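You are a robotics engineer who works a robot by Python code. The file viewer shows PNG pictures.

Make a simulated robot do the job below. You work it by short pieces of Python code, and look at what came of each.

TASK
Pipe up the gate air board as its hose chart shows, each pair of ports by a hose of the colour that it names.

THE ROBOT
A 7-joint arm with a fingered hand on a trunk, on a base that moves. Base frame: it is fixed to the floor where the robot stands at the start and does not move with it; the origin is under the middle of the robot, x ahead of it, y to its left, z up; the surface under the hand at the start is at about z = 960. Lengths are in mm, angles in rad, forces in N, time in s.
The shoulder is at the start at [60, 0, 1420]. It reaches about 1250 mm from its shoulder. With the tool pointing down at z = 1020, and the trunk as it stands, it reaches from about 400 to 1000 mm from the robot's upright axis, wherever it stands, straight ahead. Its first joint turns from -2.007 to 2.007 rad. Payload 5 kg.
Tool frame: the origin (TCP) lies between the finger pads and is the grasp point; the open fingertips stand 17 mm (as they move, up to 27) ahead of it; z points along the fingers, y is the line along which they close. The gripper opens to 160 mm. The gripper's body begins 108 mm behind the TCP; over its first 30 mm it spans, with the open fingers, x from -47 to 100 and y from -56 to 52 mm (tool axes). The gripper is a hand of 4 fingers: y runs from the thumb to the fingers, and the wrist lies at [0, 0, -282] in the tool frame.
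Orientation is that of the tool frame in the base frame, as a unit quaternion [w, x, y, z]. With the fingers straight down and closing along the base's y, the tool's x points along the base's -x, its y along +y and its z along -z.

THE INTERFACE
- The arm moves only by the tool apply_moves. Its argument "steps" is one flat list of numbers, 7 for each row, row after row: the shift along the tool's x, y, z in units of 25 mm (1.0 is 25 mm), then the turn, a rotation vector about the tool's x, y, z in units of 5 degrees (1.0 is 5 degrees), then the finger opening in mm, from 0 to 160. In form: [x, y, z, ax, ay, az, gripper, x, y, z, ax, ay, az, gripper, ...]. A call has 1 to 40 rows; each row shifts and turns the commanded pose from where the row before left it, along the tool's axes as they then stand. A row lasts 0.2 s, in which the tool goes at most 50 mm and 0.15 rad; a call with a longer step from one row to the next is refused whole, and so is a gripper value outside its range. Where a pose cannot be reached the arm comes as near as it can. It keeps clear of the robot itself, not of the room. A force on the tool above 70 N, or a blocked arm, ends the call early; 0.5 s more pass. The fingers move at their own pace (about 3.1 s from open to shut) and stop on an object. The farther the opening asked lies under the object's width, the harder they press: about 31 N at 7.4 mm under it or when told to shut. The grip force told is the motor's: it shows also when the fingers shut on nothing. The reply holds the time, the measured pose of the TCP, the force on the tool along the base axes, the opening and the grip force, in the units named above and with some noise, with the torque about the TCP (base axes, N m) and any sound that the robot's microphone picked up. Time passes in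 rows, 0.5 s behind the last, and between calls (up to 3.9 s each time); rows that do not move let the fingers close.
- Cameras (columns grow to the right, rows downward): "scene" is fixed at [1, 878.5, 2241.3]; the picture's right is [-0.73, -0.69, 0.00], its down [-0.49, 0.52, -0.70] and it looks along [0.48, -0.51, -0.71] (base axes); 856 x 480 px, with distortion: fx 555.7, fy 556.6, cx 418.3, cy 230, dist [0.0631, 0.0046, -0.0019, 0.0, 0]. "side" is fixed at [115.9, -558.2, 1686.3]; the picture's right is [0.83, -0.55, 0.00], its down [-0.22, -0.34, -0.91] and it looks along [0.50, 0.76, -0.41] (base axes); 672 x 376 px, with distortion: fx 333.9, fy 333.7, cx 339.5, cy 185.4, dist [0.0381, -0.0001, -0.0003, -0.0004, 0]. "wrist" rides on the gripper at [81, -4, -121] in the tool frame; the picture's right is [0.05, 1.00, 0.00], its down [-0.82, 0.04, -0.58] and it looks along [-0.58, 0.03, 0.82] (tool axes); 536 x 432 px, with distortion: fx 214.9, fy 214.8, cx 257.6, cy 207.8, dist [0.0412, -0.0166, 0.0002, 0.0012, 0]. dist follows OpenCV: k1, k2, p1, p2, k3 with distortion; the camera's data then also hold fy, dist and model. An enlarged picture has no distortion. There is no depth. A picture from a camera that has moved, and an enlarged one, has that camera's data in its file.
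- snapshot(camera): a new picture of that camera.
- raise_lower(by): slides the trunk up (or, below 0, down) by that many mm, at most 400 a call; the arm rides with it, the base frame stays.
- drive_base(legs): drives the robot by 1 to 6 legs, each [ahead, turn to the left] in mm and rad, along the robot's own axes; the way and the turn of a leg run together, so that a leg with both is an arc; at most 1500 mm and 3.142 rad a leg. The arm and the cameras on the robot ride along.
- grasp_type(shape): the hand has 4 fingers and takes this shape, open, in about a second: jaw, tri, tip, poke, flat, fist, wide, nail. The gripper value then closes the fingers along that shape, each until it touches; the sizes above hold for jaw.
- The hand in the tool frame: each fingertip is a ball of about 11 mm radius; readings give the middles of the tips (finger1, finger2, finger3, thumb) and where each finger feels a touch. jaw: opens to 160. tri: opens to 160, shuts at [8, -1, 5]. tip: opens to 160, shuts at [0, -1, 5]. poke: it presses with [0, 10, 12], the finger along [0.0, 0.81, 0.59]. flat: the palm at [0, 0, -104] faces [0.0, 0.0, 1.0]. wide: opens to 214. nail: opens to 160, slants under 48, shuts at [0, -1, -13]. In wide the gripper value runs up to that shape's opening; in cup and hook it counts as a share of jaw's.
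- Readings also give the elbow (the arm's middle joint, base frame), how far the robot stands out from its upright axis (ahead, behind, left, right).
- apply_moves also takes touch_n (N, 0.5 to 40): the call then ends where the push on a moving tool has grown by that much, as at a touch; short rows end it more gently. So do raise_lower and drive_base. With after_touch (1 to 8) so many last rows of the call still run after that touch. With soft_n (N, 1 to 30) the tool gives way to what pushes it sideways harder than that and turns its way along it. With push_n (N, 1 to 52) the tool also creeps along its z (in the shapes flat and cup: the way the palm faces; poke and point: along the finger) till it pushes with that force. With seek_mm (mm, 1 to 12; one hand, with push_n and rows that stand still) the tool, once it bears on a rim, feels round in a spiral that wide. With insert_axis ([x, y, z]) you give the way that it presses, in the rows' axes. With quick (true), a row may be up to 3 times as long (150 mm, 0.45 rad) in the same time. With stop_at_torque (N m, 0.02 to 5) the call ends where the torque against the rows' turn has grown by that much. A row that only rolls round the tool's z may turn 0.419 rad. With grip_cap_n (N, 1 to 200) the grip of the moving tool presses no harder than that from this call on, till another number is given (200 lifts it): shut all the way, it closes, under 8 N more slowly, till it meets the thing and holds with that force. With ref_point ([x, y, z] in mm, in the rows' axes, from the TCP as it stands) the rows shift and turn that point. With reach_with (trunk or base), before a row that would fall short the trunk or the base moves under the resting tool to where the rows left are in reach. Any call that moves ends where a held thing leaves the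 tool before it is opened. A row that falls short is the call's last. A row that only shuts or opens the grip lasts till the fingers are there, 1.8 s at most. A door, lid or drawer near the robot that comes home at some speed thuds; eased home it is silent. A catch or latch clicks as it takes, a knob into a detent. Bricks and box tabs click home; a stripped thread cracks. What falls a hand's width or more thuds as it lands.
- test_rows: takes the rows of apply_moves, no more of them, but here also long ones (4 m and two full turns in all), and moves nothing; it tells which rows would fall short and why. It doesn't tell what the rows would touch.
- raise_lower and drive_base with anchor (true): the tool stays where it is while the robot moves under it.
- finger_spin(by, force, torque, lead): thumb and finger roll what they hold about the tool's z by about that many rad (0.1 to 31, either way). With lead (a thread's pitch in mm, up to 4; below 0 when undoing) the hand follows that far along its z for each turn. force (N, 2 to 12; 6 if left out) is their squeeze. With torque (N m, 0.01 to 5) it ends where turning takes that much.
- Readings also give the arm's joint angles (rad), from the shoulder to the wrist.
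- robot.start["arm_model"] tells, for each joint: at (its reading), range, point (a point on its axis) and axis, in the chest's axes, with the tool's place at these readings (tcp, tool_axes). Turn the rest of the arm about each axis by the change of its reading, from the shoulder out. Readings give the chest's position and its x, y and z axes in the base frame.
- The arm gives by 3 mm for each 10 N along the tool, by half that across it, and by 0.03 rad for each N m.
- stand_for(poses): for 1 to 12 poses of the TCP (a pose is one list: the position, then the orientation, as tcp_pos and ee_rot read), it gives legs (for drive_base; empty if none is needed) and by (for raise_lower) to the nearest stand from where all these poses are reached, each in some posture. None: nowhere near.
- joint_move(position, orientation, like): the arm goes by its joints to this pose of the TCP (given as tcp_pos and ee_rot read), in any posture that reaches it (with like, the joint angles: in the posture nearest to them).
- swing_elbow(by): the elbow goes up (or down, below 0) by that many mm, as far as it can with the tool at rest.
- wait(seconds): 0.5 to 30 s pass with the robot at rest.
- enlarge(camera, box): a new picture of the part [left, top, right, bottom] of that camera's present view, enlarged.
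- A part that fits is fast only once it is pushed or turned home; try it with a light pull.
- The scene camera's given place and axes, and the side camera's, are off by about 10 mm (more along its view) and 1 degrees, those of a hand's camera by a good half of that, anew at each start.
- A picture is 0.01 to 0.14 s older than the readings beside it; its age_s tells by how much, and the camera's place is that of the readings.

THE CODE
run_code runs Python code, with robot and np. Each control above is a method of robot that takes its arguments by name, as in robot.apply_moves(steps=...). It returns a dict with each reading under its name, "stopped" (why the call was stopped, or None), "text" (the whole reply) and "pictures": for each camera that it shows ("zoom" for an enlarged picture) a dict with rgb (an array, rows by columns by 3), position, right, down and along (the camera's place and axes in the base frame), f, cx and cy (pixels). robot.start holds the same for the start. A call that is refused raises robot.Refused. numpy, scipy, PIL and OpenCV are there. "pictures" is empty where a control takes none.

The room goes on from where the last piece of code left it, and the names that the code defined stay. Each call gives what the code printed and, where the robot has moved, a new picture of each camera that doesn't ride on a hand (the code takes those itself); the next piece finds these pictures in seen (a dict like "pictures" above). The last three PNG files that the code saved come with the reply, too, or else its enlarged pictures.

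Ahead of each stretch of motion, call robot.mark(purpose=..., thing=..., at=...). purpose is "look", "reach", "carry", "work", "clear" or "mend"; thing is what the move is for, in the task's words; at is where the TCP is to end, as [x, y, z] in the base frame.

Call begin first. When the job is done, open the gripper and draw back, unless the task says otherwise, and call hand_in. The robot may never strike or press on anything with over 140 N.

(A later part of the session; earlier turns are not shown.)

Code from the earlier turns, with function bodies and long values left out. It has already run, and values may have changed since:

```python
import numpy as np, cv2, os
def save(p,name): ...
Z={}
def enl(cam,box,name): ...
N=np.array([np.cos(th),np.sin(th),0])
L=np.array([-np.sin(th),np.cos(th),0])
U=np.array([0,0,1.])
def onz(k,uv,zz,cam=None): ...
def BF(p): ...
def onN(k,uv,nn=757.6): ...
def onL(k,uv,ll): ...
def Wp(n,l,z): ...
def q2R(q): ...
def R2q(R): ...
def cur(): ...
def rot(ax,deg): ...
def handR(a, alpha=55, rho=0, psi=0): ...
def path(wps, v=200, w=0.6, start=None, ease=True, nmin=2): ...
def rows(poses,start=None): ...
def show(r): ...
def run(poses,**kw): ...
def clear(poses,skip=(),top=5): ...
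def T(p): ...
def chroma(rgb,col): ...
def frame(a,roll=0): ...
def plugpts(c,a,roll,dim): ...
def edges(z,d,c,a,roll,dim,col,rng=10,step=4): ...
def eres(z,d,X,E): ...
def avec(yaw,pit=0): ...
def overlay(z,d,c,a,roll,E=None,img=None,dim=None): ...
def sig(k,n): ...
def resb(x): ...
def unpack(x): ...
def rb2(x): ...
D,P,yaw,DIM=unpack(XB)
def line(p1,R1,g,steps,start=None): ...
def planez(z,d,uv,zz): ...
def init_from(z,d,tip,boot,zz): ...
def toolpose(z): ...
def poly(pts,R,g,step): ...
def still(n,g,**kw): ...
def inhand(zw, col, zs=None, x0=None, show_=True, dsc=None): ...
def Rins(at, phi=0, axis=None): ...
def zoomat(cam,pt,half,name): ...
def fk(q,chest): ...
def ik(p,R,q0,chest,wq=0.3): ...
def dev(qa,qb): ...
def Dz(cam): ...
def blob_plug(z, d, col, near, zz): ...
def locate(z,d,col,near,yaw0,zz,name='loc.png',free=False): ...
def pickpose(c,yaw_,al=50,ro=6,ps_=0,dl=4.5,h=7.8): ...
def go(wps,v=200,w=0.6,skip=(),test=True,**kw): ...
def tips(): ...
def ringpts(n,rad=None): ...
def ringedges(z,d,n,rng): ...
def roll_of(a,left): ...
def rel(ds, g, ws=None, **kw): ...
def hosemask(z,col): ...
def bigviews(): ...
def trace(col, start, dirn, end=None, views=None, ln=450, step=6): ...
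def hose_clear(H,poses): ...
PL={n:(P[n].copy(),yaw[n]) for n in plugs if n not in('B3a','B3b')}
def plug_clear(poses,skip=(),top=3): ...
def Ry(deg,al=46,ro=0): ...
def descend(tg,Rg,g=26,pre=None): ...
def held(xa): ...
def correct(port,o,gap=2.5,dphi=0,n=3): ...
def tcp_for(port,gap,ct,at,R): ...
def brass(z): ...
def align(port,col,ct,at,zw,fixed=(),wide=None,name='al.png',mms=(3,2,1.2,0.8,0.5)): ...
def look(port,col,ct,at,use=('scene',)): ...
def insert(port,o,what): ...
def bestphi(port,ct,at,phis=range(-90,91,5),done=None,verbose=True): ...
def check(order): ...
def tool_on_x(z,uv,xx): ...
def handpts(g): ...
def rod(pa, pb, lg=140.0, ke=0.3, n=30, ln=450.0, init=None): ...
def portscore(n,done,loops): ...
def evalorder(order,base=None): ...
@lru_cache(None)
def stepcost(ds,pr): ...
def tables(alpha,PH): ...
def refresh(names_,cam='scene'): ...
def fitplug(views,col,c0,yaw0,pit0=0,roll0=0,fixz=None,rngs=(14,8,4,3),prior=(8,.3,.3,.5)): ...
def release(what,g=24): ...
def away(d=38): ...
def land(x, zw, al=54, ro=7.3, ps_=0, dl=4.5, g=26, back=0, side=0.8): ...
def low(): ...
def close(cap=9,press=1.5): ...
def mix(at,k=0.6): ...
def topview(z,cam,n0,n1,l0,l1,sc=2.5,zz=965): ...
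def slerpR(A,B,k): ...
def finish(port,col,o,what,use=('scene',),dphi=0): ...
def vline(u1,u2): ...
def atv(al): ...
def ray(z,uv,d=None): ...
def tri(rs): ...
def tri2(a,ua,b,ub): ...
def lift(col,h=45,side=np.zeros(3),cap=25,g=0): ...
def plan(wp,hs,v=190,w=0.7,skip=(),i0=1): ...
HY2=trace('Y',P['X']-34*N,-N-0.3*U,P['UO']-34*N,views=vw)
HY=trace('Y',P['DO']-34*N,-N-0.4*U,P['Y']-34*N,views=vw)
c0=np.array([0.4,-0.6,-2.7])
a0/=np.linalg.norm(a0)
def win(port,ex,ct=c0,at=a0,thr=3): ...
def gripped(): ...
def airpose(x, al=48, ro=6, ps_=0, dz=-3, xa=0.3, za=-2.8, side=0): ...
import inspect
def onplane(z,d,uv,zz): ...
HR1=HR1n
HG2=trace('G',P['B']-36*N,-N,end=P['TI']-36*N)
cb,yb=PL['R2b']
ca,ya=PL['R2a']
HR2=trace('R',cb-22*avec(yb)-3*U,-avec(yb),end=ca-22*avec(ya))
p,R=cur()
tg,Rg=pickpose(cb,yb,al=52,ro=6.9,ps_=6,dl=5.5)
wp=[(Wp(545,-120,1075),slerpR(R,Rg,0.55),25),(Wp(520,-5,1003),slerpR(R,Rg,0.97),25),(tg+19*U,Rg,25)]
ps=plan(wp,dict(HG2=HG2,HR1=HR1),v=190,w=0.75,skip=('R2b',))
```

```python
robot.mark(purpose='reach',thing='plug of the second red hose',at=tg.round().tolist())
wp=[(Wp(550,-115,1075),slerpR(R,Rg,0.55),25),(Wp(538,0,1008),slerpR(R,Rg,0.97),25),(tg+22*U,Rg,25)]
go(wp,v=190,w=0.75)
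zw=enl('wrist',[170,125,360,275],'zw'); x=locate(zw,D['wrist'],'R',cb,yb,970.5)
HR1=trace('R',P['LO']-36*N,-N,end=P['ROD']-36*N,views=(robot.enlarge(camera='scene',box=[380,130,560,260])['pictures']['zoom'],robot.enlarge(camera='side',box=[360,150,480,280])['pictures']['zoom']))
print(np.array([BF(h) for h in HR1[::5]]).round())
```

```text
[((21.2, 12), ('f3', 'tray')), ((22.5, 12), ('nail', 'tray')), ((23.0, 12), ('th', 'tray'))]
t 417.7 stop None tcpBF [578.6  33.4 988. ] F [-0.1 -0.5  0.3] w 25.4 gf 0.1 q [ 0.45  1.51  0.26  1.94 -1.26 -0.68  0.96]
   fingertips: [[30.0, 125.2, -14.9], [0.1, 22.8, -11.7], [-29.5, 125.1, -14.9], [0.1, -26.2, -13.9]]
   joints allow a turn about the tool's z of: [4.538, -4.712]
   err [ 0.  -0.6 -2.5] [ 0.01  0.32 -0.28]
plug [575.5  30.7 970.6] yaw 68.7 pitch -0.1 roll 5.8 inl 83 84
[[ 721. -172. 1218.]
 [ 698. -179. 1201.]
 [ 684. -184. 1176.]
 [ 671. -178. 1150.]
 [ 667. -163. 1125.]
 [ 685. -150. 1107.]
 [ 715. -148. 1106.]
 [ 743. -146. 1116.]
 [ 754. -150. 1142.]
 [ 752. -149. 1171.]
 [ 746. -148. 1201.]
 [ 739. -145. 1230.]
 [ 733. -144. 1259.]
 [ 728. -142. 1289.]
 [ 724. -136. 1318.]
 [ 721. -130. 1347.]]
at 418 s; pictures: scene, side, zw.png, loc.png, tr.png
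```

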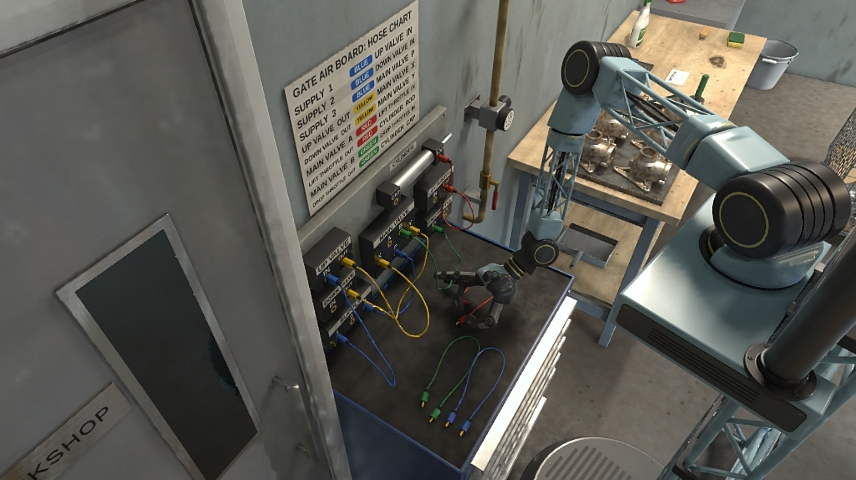

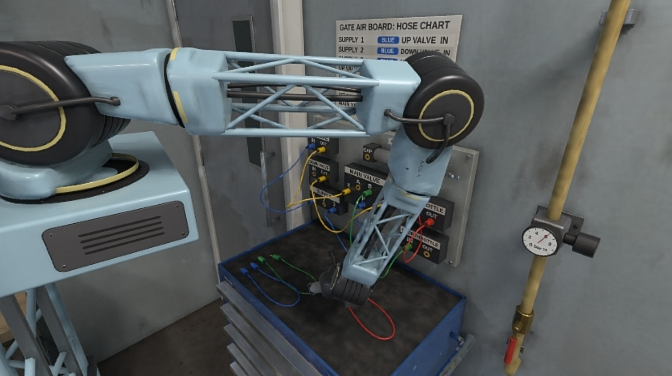

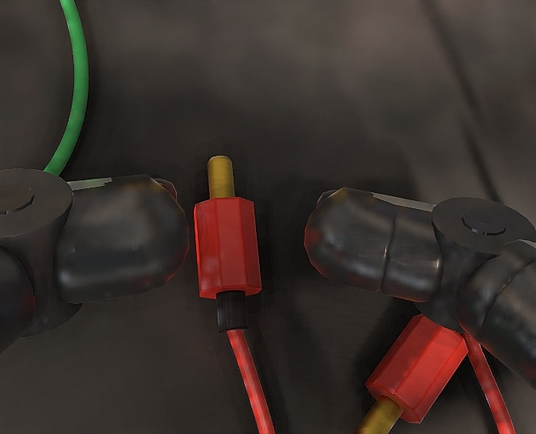

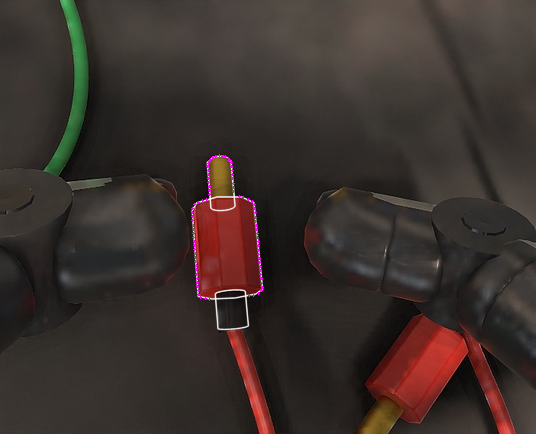

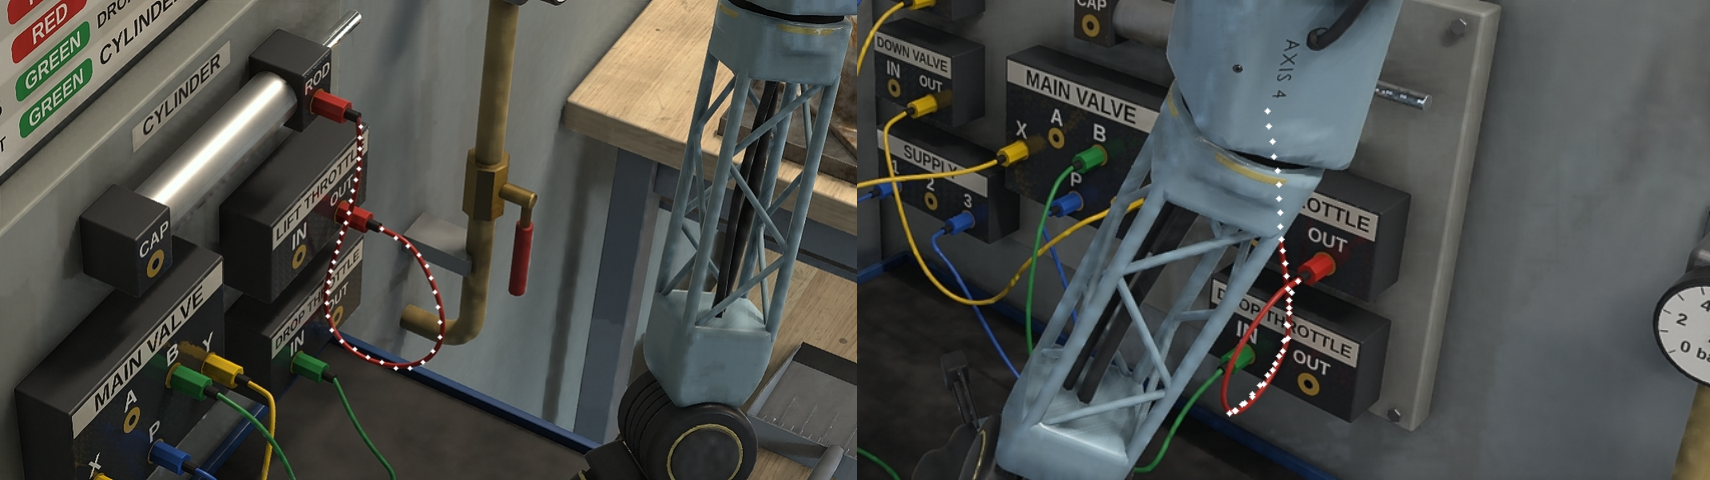

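```python
land(x,zw,al=52,ro=6.9,ps_=6,dl=5.5,side=2.5,g=25); print(low())
if low()<978: close(); print(gripped())
zw=enl('wrist',[205,160,305,240],'zw')
zoomat('scene',Wp(620,-10,1000),50,'a')
```

```text
shift [-0.2  0.6  0. ] h 19.3 turn 0.0
t 420.2 stop stopped in row 9: the force on the tool changed by as much as was asked; the commanded pose now lies on the row's line, as far along as the tool got tcpBF [579.5  32.9 967.4] F [-0.5 -0.2  1.4] w 25.5 gf 0.1 q [ 0.45  1.55  0.26  1.9  -1.25 -0.69  0.94]
   fingertips: [[30.0, 125.2, -14.9], [0.1, 22.8, -11.7], [-29.5, 125.1, -14.9], [-0.2, -25.6, -14.3]]
   touch: [-, -, [-38.2, 123.5, -9.0], [-8.3, -26.8, -2.0]]
   joints allow a turn about the tool's z of: [3.491, -4.712]
   stopped in row 9: the force on the tool changed by as much as was asked; the commanded pose now lies on the row's line, as far along as the tool got
tips [[688.9, -16.9, 1015.8], [594.4, 14.7, 977.6], [676.9, -52.2, 969.4], [550.7, 35.2, 972.8]]
975.1717131513915
t 422.3 stop None tcpBF [581.   29.8 968.3] F [ 2.  -4.7  9.7] w 7.4 gf 9.1 q [ 0.44  1.54  0.26  1.91 -1.22 -0.7   0.9 ]
   mean force: [1.35, -1.66, 6.61]
   fingertips: [[30.4, 103.4, 1.4], [-1.1, 13.4, -12.3], [-29.7, 117.3, -8.9], [-0.6, -19.6, -14.3]]
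   touch: [-, [-1.4, 6.5, -5.3], [-36.1, 116.1, -4.1], [-3.6, -9.6, -5.3]]
   joints allow a turn about the tool's z of: [3.316, -4.712]
tips [[677.9, 1.4, 1006.0], [587.0, 15.0, 977.0], [674.0, -48.0, 967.9], [557.4, 29.2, 973.8]]
True
at 423 s; pictures: scene, side, zw.png, a.png
```

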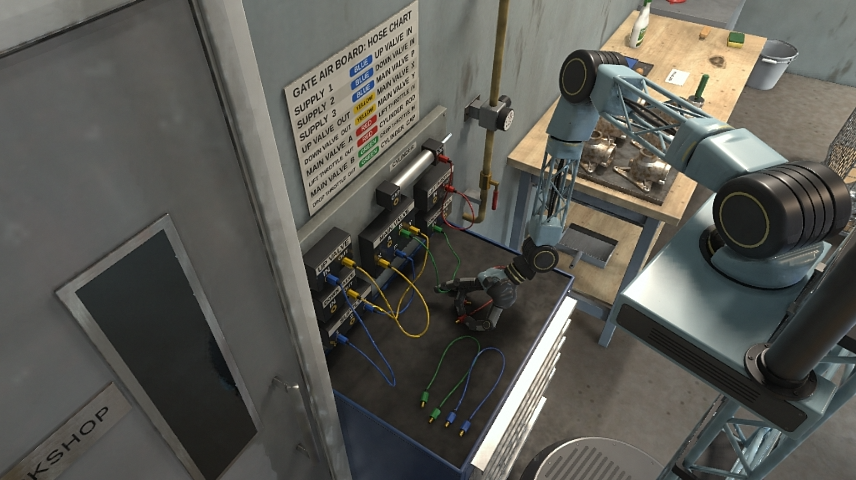

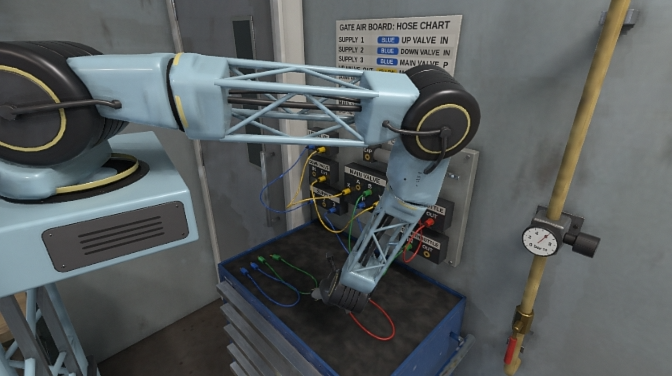

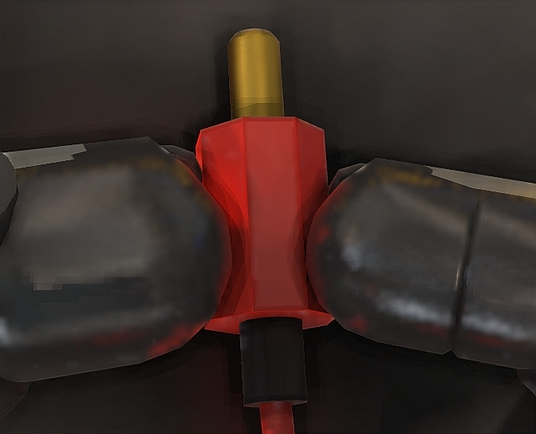

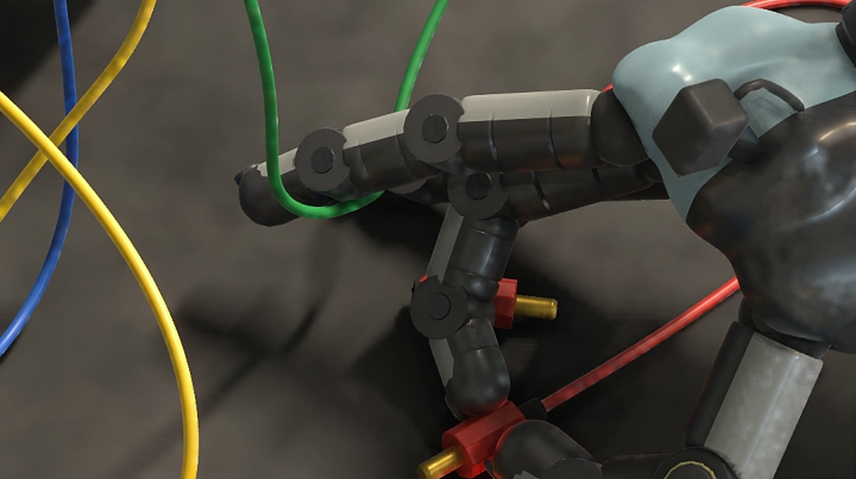

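```python
del PL['R2b']
robot.mark(purpose='carry',thing='red plug to LIFT THROTTLE IN',at=(P['LI']-20*N).round().tolist())
ct,at=lift('R',60,-52*N-8*L)
am=mix(at,0.4); o=bestphi('LI',ct,am,phis=range(26,50,2))
zoomat('scene',Wp(600,-10,1020),70,'a')
```

```text
t 424.1 stop None tcpBF [ 529.8   23.9 1026.7] F [-0.9 -0.1 -0.3] w 5.4 gf 10.8 q [ 0.5   1.44  0.23  2.09 -1.22 -0.72  0.86]
   fingertips: [[31.0, 93.9, 5.2], [0.3, 12.2, -11.1], [-30.0, 106.5, 0.1], [-0.1, -17.5, -13.3]]
   touch: [-, [-2.1, 5.9, -3.6], -, [-3.0, -9.0, -4.3]]
   joints allow a turn about the tool's z of: [4.887, -4.538]
in hand c [ 0.9 -0.3 -3.4] alpha 46.6 side -4.6 sd [0.1 0.1 0.2] [0.1 0.3] off [0. 0. 0.] n 104 0
LI 32:-2f1/LIFT 34:1f1/LIFT 36:3f1/LIFT 38:6 40:3f1/CYL 42:1f1/CYL 44:-1f1/CYL
at 425 s; pictures: scene, side, ih.png, a.png
```

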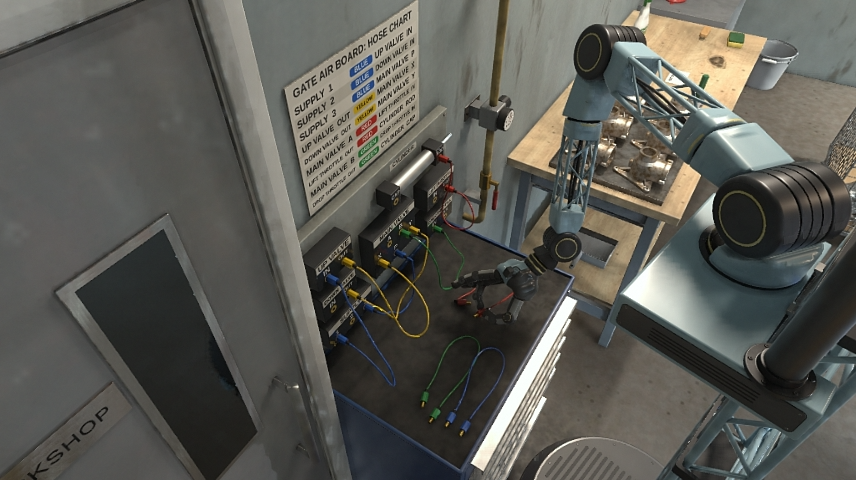

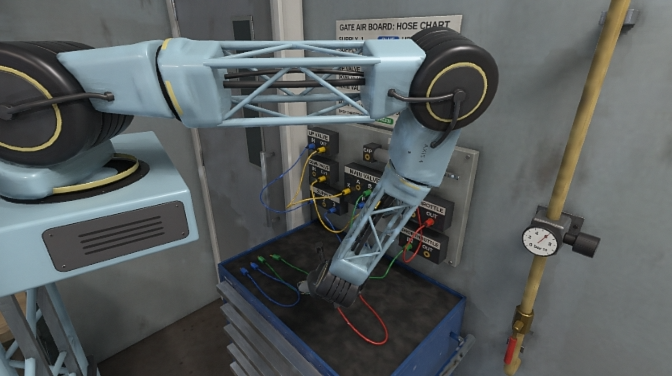

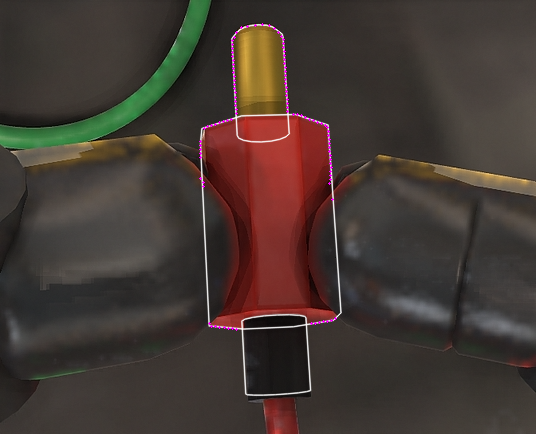

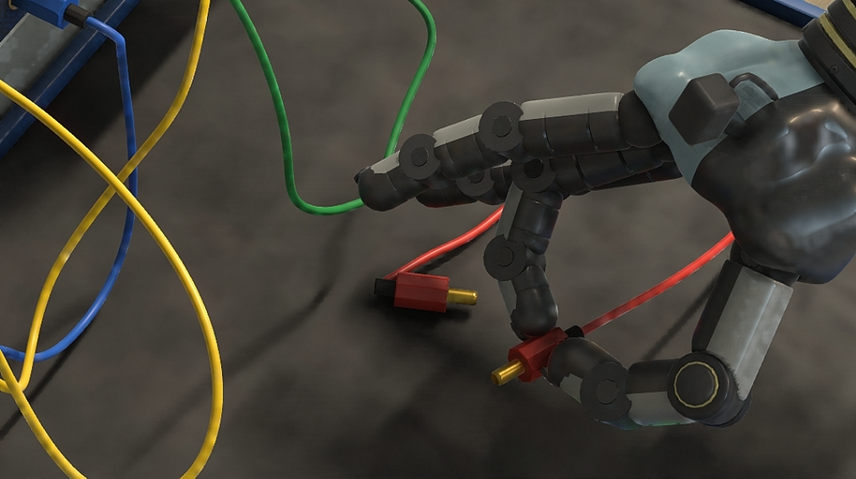

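```python
p,R=cur()
Ri=Rins(am,38); pre=tcp_for('LI',9,ct,am,Ri); print(BF(pre))
Rt=slerpR(R,Ri,0.45)
wp=[(Wp(535,45,1200),slerpR(R,Ri,0.2),0),(Wp(565,70,1445),Rt,0)]
ps=plan(wp,dict(HG2=HG2,HY2=HY2,HY=HY),v=200,w=0.7)
wp2=wp+[(Wp(590,-60,1380),slerpR(R,Ri,0.7),0),(Wp(630,-130,1280),slerpR(R,Ri,0.95),0),(pre-55*N+35*L,Ri,0),(pre-12*N+22*L,Ri,0),(pre,Ri,0)]
ps=plan(wp2,dict(HG2=HG2,HY2=HY2,HY=HY,HR1=HR1),v=200,w=0.7)
for i in range(len(ps)-9,len(ps)): print(i,BF(ps[i][0]).round(),hose_clear(HR1,[ps[i]])[:3],BF(ps[i][0]+ps[i][1]@np.array([30,94,5])).round(),BF(ps[i][0]+ps[i][1]@np.array([-30,94,5])).round())
```

```text
[ 726.7 -116.8 1212.8]
rows 13
HG2 [((38, 0, 27), 'f1'), ((42, 0, 46), 'f3')]
HY2 [((148, 3, 10), 'f1'), ((151, 4, 21), 'nail')]
HY [((67, 2, 66), 'f1'), ((102, 3, 66), 'f3')]
[((68.3, 0), ('f3', 'R2a')), ((95.8, 3), ('f1', 'Y')), ((104.5, 0), ('f2', 'R2a'))]
[((83.7, 0), ('f3', 'tray')), ((100.0, 0), ('nail', 'tray')), ((100.0, 0), ('th', 'tray'))]
would fall short: row 7, 8, 9, 10, 11, 12, 13 (row 7: joint 4 at its end (1 is at the shoulder); short by 15.0 mm and 0.017 rad; the last pose is in reach with the trunk moved by -200.0 mm; with reach_with the robot looks for a place from which the rows are in reach)
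rows 24
HG2 [((37, 20, 11), 'th'), ((39, 0, 27), 'f1')]
HY2 [((141, 20, 8), 'palm'), ((145, 20, 5), 'th')]
HY [((29, 21, 73), 'th'), ((67, 2, 66), 'f1')]
HR1 [((-1, 21, 67), 'f1'), ((10, 22, 58), 'f2')]
[((29.6, 22), ('f1', 'ROD')), ((29.7, 22), ('f2', 'LO')), ((31.9, 21), ('th', 'Y'))]
[((7.3, 22), ('f1', 'LIFT')), ((25.2, 22), ('nail', 'LIFT')), ((28.3, 22), ('th', 'LIFT'))]
would fall short: row 7, 8, 9, 10, 11, 12 (row 7: joint 4 at its end (1 is at the shoulder); short by 21.0 mm and 0.017 rad; another posture of the arm reaches the last pose; with reach_with the robot looks for a place from which the rows are in reach)
15 [ 595.  -72. 1369.] [((106, 0, 75), 'f1'), ((122, 0, 75), 'f3'), ((130, 0, 75), 'f2')] [ 638. -137. 1430.] [ 601. -168. 1394.]
16 [ 605.  -98. 1341.] [((93, 0, 75), 'f1'), ((112, 0, 75), 'f2'), ((113, 0, 75), 'nail')] [ 641. -164. 1406.] [ 602. -193. 1370.]
17 [ 617. -120. 1310.] [((86, 0, 75), 'f1'), ((100, 0, 73), 'nail'), ((101, 0, 73), 'f2')] [ 646. -185. 1378.] [ 606. -212. 1343.]
18 [ 632. -130. 1275.] [((79, 0, 73), 'f1'), ((89, 0, 66), 'nail'), ((91, 0, 67), 'f2')] [ 656. -195. 1346.] [ 614. -220. 1311.]
19 [ 646. -111. 1243.] [((57, 0, 70), 'f1'), ((83, 0, 66), 'f2'), ((86, 0, 61), 'nail')] [ 667. -175. 1315.] [ 625. -200. 1281.]
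20 [ 662.  -86. 1217.] [((34, 0, 66), 'f1'), ((68, 0, 5), 'f3'), ((79, 0, 61), 'f2')] [ 682. -150. 1290.] [ 639. -174. 1255.]
21 [ 699.  -89. 1213.] [((4, 0, 65), 'f1'), ((40, 0, 3), 'f3'), ((46, 0, 59), 'f2')] [ 718. -153. 1285.] [ 676. -177. 1251.]
22 [ 722. -104. 1213.] [((-1, 0, 67), 'f1'), ((19, 0, 59), 'f2'), ((32, 0, 1), 'f3')] [ 742. -168. 1285.] [ 699. -192. 1251.]
23 [ 727. -117. 1213.] [((4, 0, 68), 'f1'), ((10, 0, 58), 'f2'), ((27, 0, 54), 'nail')] [ 746. -181. 1285.] [ 704. -205. 1251.]
at 426 s; pictures: scene, side
```

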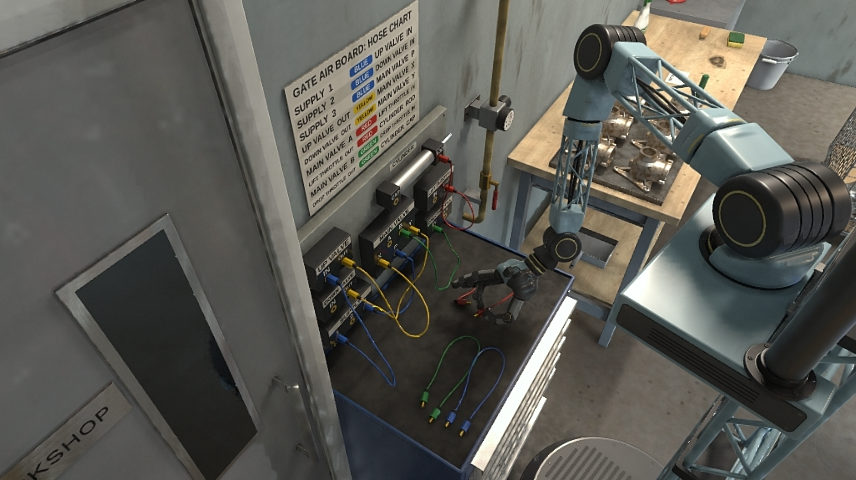

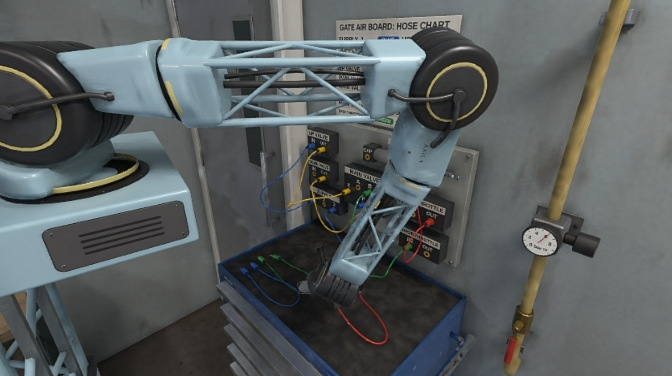

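```python
for (n1,n2,yw,al_) in [(560,595,62,45),(555,590,65,40),(550,580,70,35),(565,605,55,45),(560,590,50,30)]:
    Rt=Ry(yw,al_,7)
    wp=[(Wp(n1,45,1190),slerpR(R,Rt,0.7),0),(Wp(n2,65,1445),Rt,0)]
    wp2=wp+[(Wp(615,-60,1380),slerpR(Rt,Ri,0.35),0),(Wp(640,-125,1285),slerpR(Rt,Ri,0.8),0),(pre-55*N+38*L,Ri,0),(pre-10*N+28*L,Ri,0),(pre,Ri,0)]
    ps=path(wp2,v=200,w=0.7); print(n1,n2,yw,al_,len(ps),robot.test_rows(steps=rows(ps))['text'][:140].replace('\n',' '),hose_clear(HG2,ps[1:])[:1])
```

```text
560 595 62 45 25 every row is in reach fingertips at the last pose, as now bent (base frame): [[766.0, -31.0, 1285.0], [727.0, 22.0, 1227.0], [726.0, -71.0,  [((22, 2, 15), 'f1')]
555 590 65 40 25 every row is in reach fingertips at the last pose, as now bent (base frame): [[766.0, -31.0, 1286.0], [727.0, 22.0, 1227.0], [726.0, -71.0,  [((22, 2, 15), 'f1')]
550 580 70 35 26 every row is in reach fingertips at the last pose, as now bent (base frame): [[766.0, -31.0, 1286.0], [727.0, 22.0, 1227.0], [726.0, -71.0,  [((21, 2, 16), 'f1')]
565 605 55 45 25 every row is in reach fingertips at the last pose, as now bent (base frame): [[766.0, -31.0, 1286.0], [727.0, 22.0, 1227.0], [726.0, -71.0,  [((25, 2, 16), 'f1')]
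560 590 50 30 24 every row is in reach fingertips at the last pose, as now bent (base frame): [[766.0, -31.0, 1285.0], [727.0, 21.0, 1227.0], [726.0, -71.0,  [((27, 1, 22), 'f1')]
at 426 s; pictures: scene, side
```

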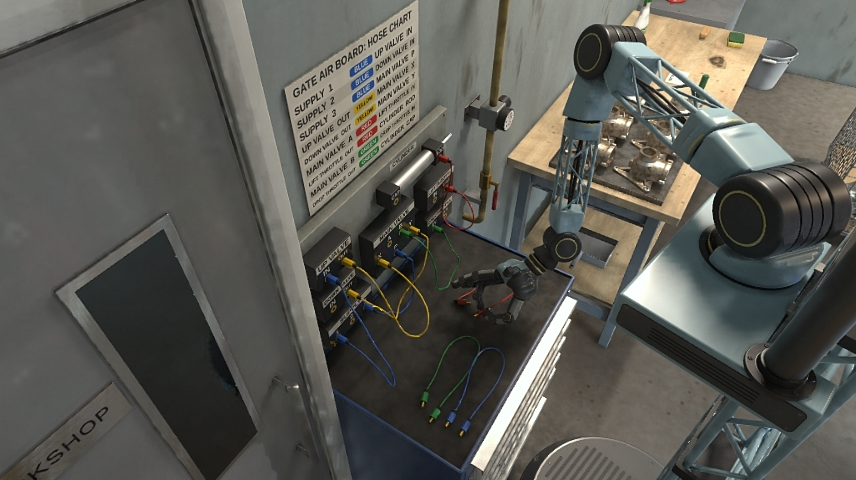

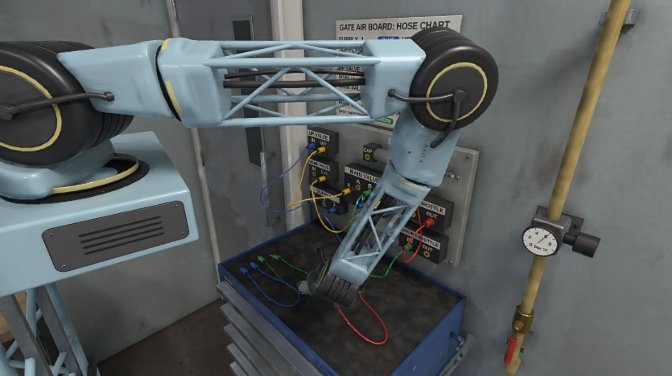

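```python
Rt=Ry(65,40,7)
wp=[(Wp(552,42,1190),slerpR(R,Rt,0.7),0),(Wp(588,68,1455),Rt,0)]
go(wp,v=190,w=0.7)
zoomat('scene',Wp(590,30,1080),90,'a'); zoomat('side',Wp(590,30,1100),100,'b')
```

```text
[((53.6, 0), ('f3', 'tray')), ((72.1, 0), ('nail', 'tray')), ((72.9, 0), ('th', 'tray'))]
t 429.3 stop None tcpBF [ 585.8   69.2 1453.6] F [-0.5 -0.2 -0.7] w 4.6 gf 10.7 q [ 0.6   0.41  0.7   2.38 -1.88 -0.39  2.19]
   fingertips: [[29.4, 91.7, 5.3], [0.3, 12.2, -11.1], [-30.3, 104.9, 1.1], [-0.1, -17.5, -13.3]]
   touch: [-, [-2.6, 6.1, -2.7], -, [-3.6, -9.6, -2.2]]
   joints allow a turn about the tool's z of: [0.873, -6.109]
   err [-2.2  1.2 -1.4] [-0.15 -0.12 -0.06]
at 430 s; pictures: scene, side, a.png, b.png
```

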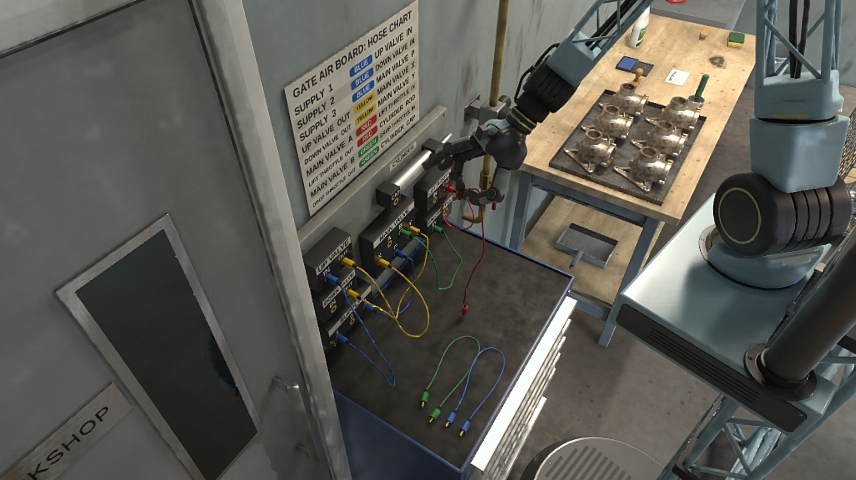

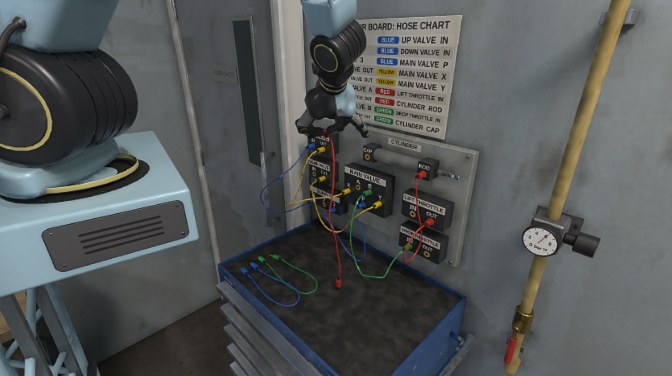

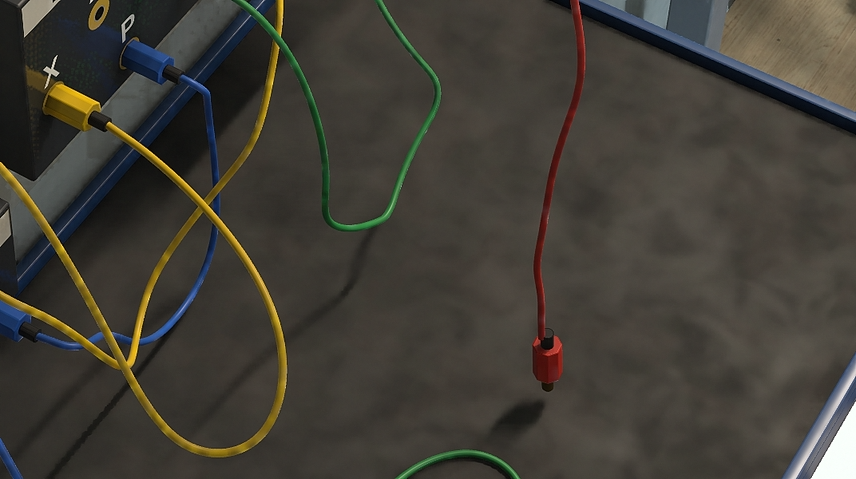

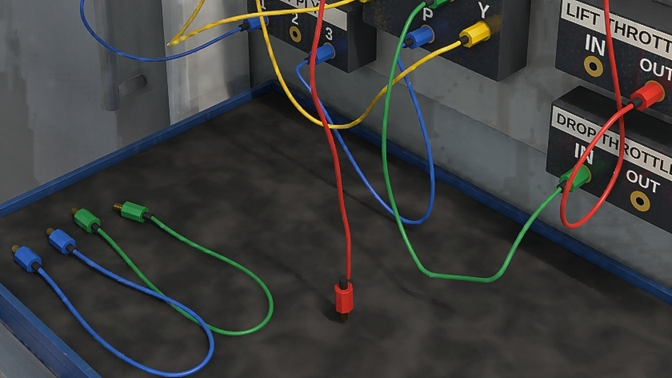

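```python
print(BF(tri2(Z['a'],(547,388),Z['b'],(344,322))[0] if isinstance(tri2(Z['a'],(547,388),Z['b'],(344,322)),tuple) else tri2(Z['a'],(547,388),Z['b'],(344,322))))
zoomat('scene',Wp(560,30,990),40,'a'); zoomat('side',Wp(560,30,990),40,'b')
```

```text
[540.9   2.4 980.8]
at 434 s; pictures: a.png, b.png
```

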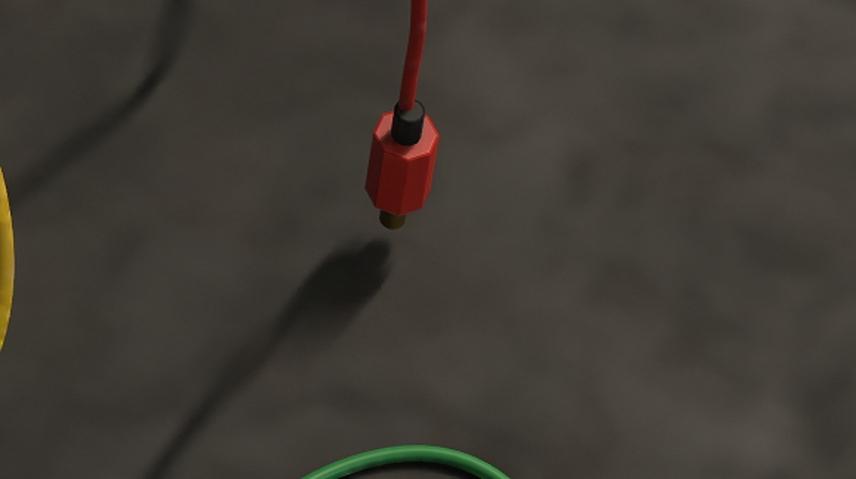

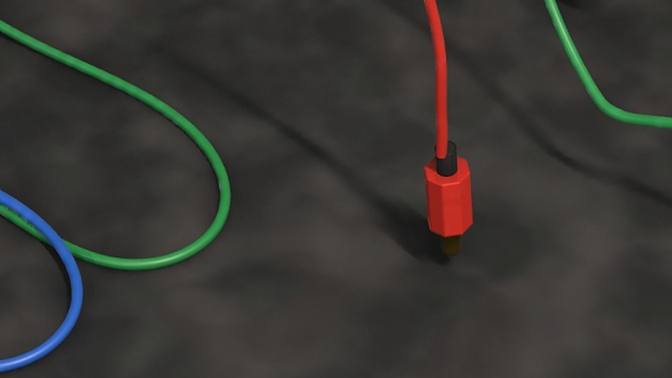

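```python
p,R=cur()
wp=[(Wp(636,172,1452),Rt,0),(Wp(638,165,1428),Rt,0),(Wp(634,50,1385),slerpR(Rt,Ri,0.15),0),(Wp(640,-75,1290),slerpR(Rt,Ri,0.7),0),(pre-62*N+35*L+10*U,Ri,0)]
ps=plan(wp,dict(HG2=HG2,HY2=HY2,HY=HY,HR1=HR1),v=130,w=0.7)
go(wp,v=130,w=0.7)
zoomat('scene',Wp(620,20,1080),90,'a'); zoomat('side',Wp(620,0,1120),90,'b')
```

```text
rows 22
HG2 [((47, 20, 12), 'th'), ((92, 20, 7), 'palm')]
HY2 [((145, 20, 8), 'th'), ((148, 20, 10), 'palm')]
HY [((56, 20, 68), 'th'), ((94, 20, 75), 'nail')]
HR1 [((20, 16, 75), 'f1'), ((34, 13, 75), 'f3')]
[((23.8, 16), ('f1', 'ROD')), ((38.2, 13), ('f3', 'ROD')), ((70.3, 20), ('th', 'Y'))]
[((36.0, 6), ('f3', 'CYL')), ((37.9, 11), ('f1', 'CYL')), ((62.3, 6), ('f1', 'plate'))]
every row is in reach
[((36.0, 7), ('f3', 'CYL')), ((37.9, 12), ('f1', 'CYL')), ((62.3, 7), ('f1', 'plate'))]
t 443.2 stop None tcpBF [ 665.2  -79.2 1223.1] F [ 0.5  0.  -0.8] w 4.5 gf 10.9 q [-0.33  1.01  0.02  2.29  0.68 -1.14  0.86]
   fingertips: [[29.9, 93.2, 4.6], [0.3, 12.2, -11.1], [-30.1, 92.5, 4.9], [-0.1, -17.5, -13.3]]
   touch: [-, [-1.9, 5.7, -2.0], -, [-1.7, -10.0, -1.5]]
   joints allow a turn about the tool's z of: [3.316, -4.538]
   err [0.5 2.5 0.3] [-0.06 -0.17  0.22]
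at 444 s; pictures: scene, side, a.png, b.png
```

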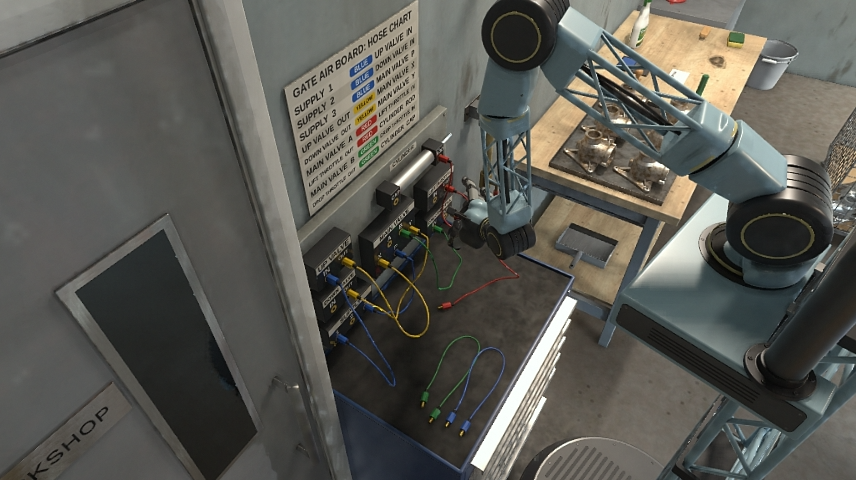

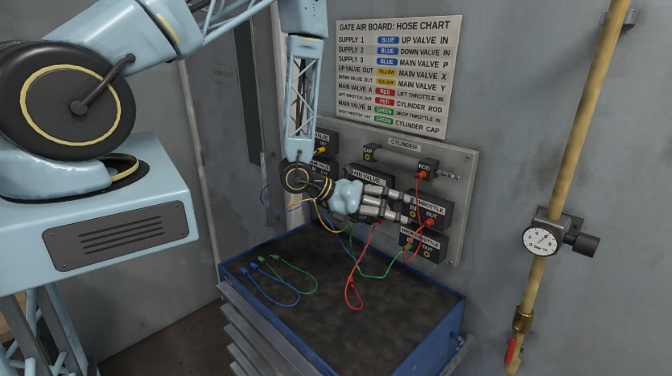

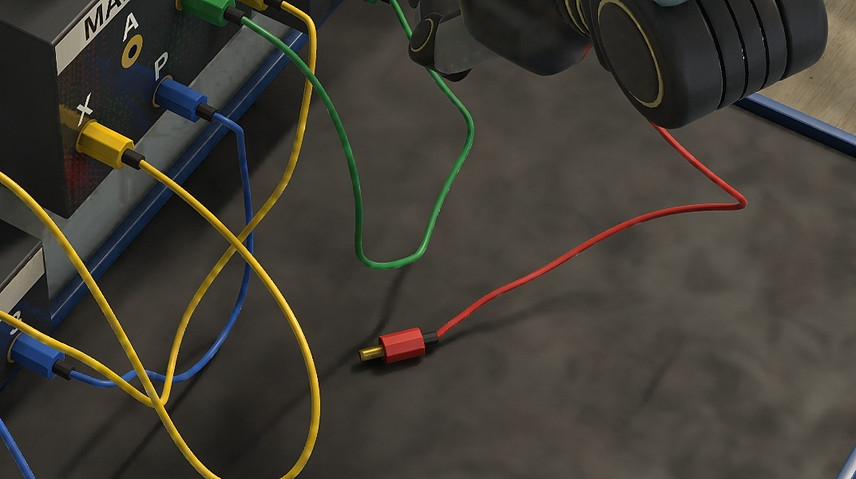

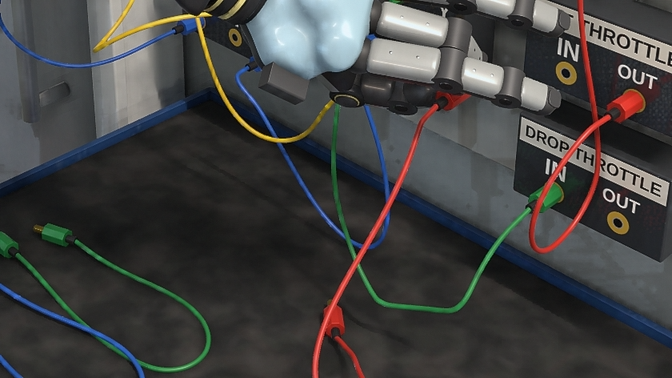

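```python
wp=[(pre-30*N+6*L+2*U,Ri,0),(pre,Ri,0)]
go(wp,v=100,w=0.6)
o1,o2=look('LI','R',ct,am,use=('side','scene'))
z=robot.snapshot(camera='wrist')['pictures']['wrist']; save(z,'c.png')
```

```text
[((7.3, 5), ('f1', 'LIFT')), ((25.2, 5), ('nail', 'LIFT')), ((28.3, 5), ('th', 'LIFT'))]
t 445.4 stop None tcpBF [ 727.7 -119.2 1212.6] F [ 0.1 -0.  -1.6] w 4.8 gf 11.7 q [-0.27  1.03 -0.02  2.15  0.63 -1.02  0.8 ]
   fingertips: [[29.8, 95.2, 4.8], [0.3, 12.2, -11.1], [-30.2, 94.8, 4.2], [-0.1, -17.5, -13.3]]
   touch: [-, [-3.4, 5.8, -2.2], -, [-2.4, -9.8, -4.0]]
   joints allow a turn about the tool's z of: [3.491, -4.189]
   err [ 1.  -2.4 -0.2] [ 0.26  0.4  -0.21]
tip-port [-9.62 -2.79 -2.03] yaw 1.6 pitch 3.5 board off [ 4.5 -1.3 -2.4] [(80, {'LI': 48}), (0, {'LI': 47})]
ray shift 2.8 score 70
tip-port [-8.93 -4.09 -3.86] yaw 1.8 pitch 3.1 board off [ 4.  -0.7 -1.5] [(79, {'LI': 48}), (0, {'LI': 47}), (36, {}), (39, {})]
at 445 s; pictures: scene, side, c.png
```

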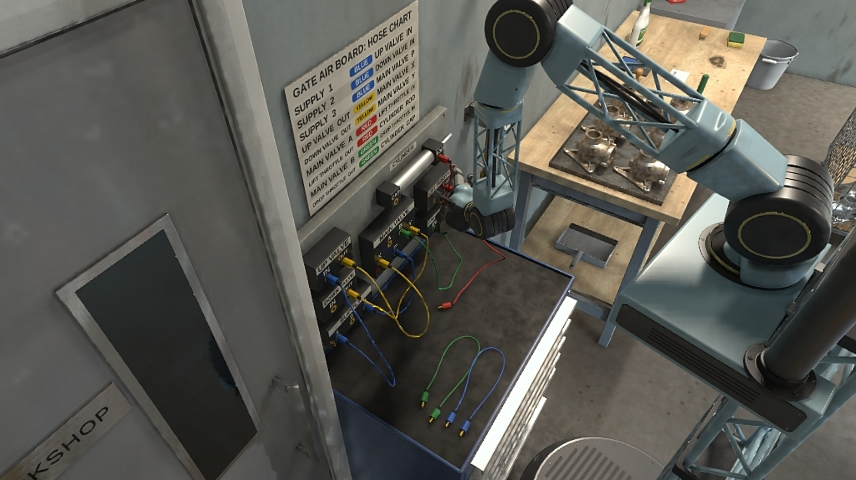

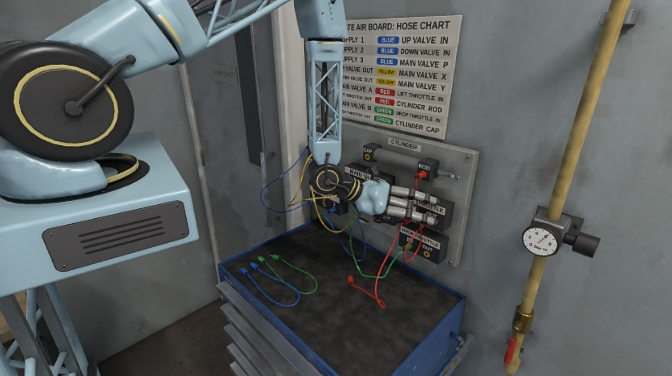

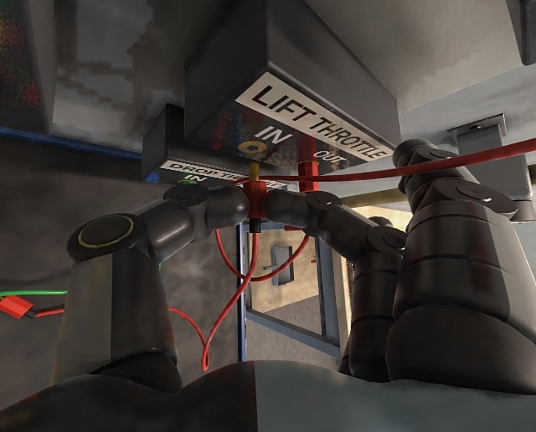

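```python
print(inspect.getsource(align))
save(Z['zw'],'a.png'); save(Z['zside'],'b.png'); save(Z['zscene'],'c.png')
```

```text
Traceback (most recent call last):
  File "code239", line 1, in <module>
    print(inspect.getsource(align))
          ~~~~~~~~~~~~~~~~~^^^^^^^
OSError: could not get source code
at 445 s; pictures: none, as the robot has not moved
```

```python
save(Z['zw'],'a.png'); save(Z['zside'],'b.png'); save(Z['zscene'],'c.png')
```

```text
at 445 s; pictures: a.png, b.png, c.png
```

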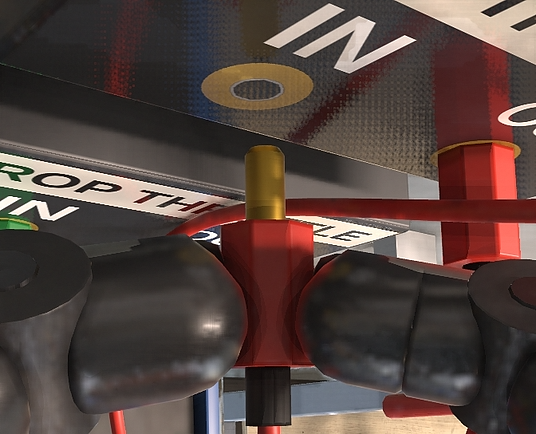

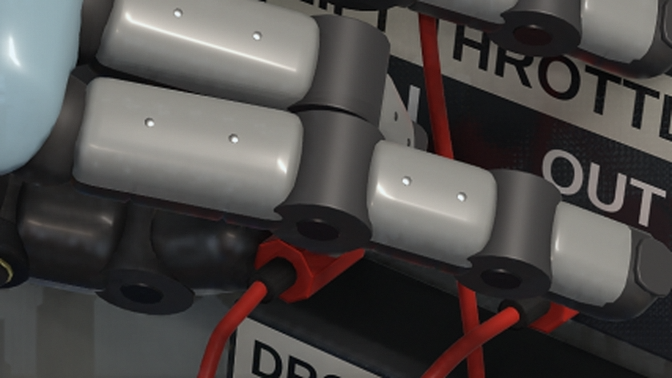

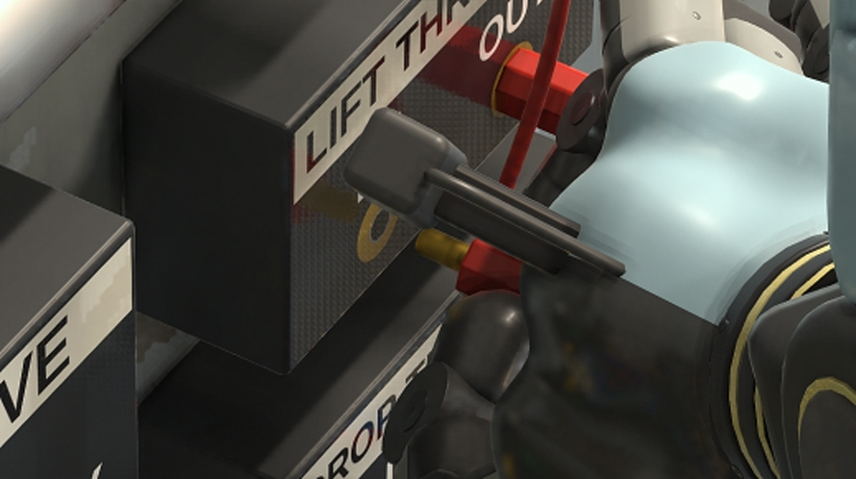

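```python
o1,o2=look('LI','R',ct,am,use=('scene',))
```

```text
tip-port [-9.6  -2.8  -2.02] yaw 1.5 pitch 3.6 board off [ 4.4 -1.2 -2.3] [(79, {'LI': 48}), (0, {'LI': 48})]
ray shift 2.8 score 36
tip-port [-9.23 -3.55 -3.23] yaw 1.9 pitch 3.1 board off [ 4.2 -0.9 -1.8] [(79, {'LI': 48}), (0, {'LI': 48}), (40, {})]
at 445 s; pictures: al.png
```

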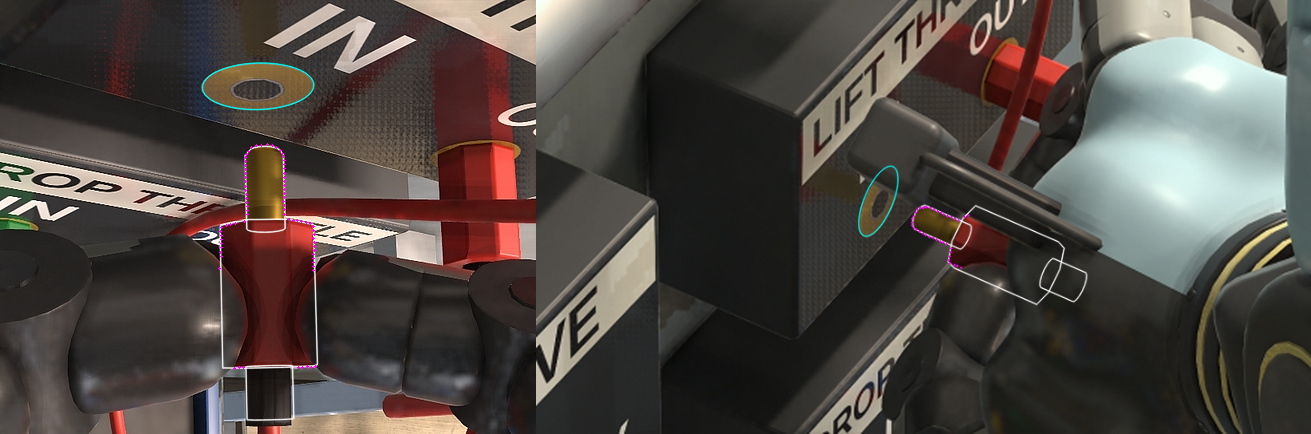

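```python
o1,o2=finish('LI','R',o2,('red','LIFT THROTTLE IN'),use=('scene',))
zoomat('scene',P['LI']-20*N,36,'a')
```

```text
held [ 0.7 -0.4 -1.8] alpha 40.3 move [6.1 4.4 4.6] turn 3.7
t 446.4 stop None tcpBF [ 732.2 -114.3 1218.5] F [ 0.1 -0.1 -0.2] w 4.8 gf 11.3 q [-0.29  1.   -0.02  2.13  0.72 -0.93  0.73]
   fingertips: [[29.8, 95.2, 4.8], [0.3, 12.2, -11.1], [-30.2, 94.8, 4.2], [-0.1, -17.5, -13.3]]
   touch: [-, [-1.9, 5.1, -2.2], -, [-2.2, -10.6, -3.5]]
   joints allow a turn about the tool's z of: [3.491, -4.712]
tip-port [-4.73  2.98  3.32] yaw 0.2 pitch 1.5 board off [ 5.5 -2.3 -2. ] [(71, {'LI': 13}), (0, {'LI': 12})]
ray shift 6.3 score 27
tip-port [-4.29  2.02  1.53] yaw 0.7 pitch 1.6 board off [ 5.1 -1.4 -0.5] [(73, {'LI': 15}), (0, {'LI': 10}), (37, {})]
t 449.1 stop stopped in row 7: the force on the tool changed by as much as was asked; the commanded pose now lies on the row's line, as far along as the tool got tcpBF [ 743.5 -114.6 1216.3] F [2.8 0.3 1.1] w 3.0 gf 24.0 q [-0.29  1.01 -0.02  2.1   0.73 -0.92  0.71]
   fingertips: [[29.8, 95.2, 4.8], [0.3, 12.2, -11.1], [-30.2, 94.8, 4.2], [0.7, -18.2, -12.3]]
   touch: [-, [-2.6, 6.1, -1.0], -, [-1.4, -10.1, -1.3]]
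   joints allow a turn about the tool's z of: [3.491, -4.712]
   stopped in row 7: the force on the tool changed by as much as was asked; the commanded pose now lies on the row's line, as far along as the tool got
depth 7.0
t 450.9 stop None tcpBF [ 750.6 -115.6 1216.3] F [-11.9   2.9   1.2] w 3.2 gf 24.8 q [-0.29  1.01 -0.03  2.08  0.74 -0.89  0.7 ]
   fingertips: [[29.8, 95.2, 4.8], [0.3, 12.2, -11.1], [-30.0, 93.8, 5.5], [-0.3, -18.3, -13.3]]
   touch: [-, [-1.6, 6.8, -1.1], -, [-2.0, -9.7, -1.1]]
   joints allow a turn about the tool's z of: [3.491, -4.712]
   heard: snap
depth 14.1
SNAP LI
at 451 s; pictures: scene, side, al.png, zw.png, a.png
```

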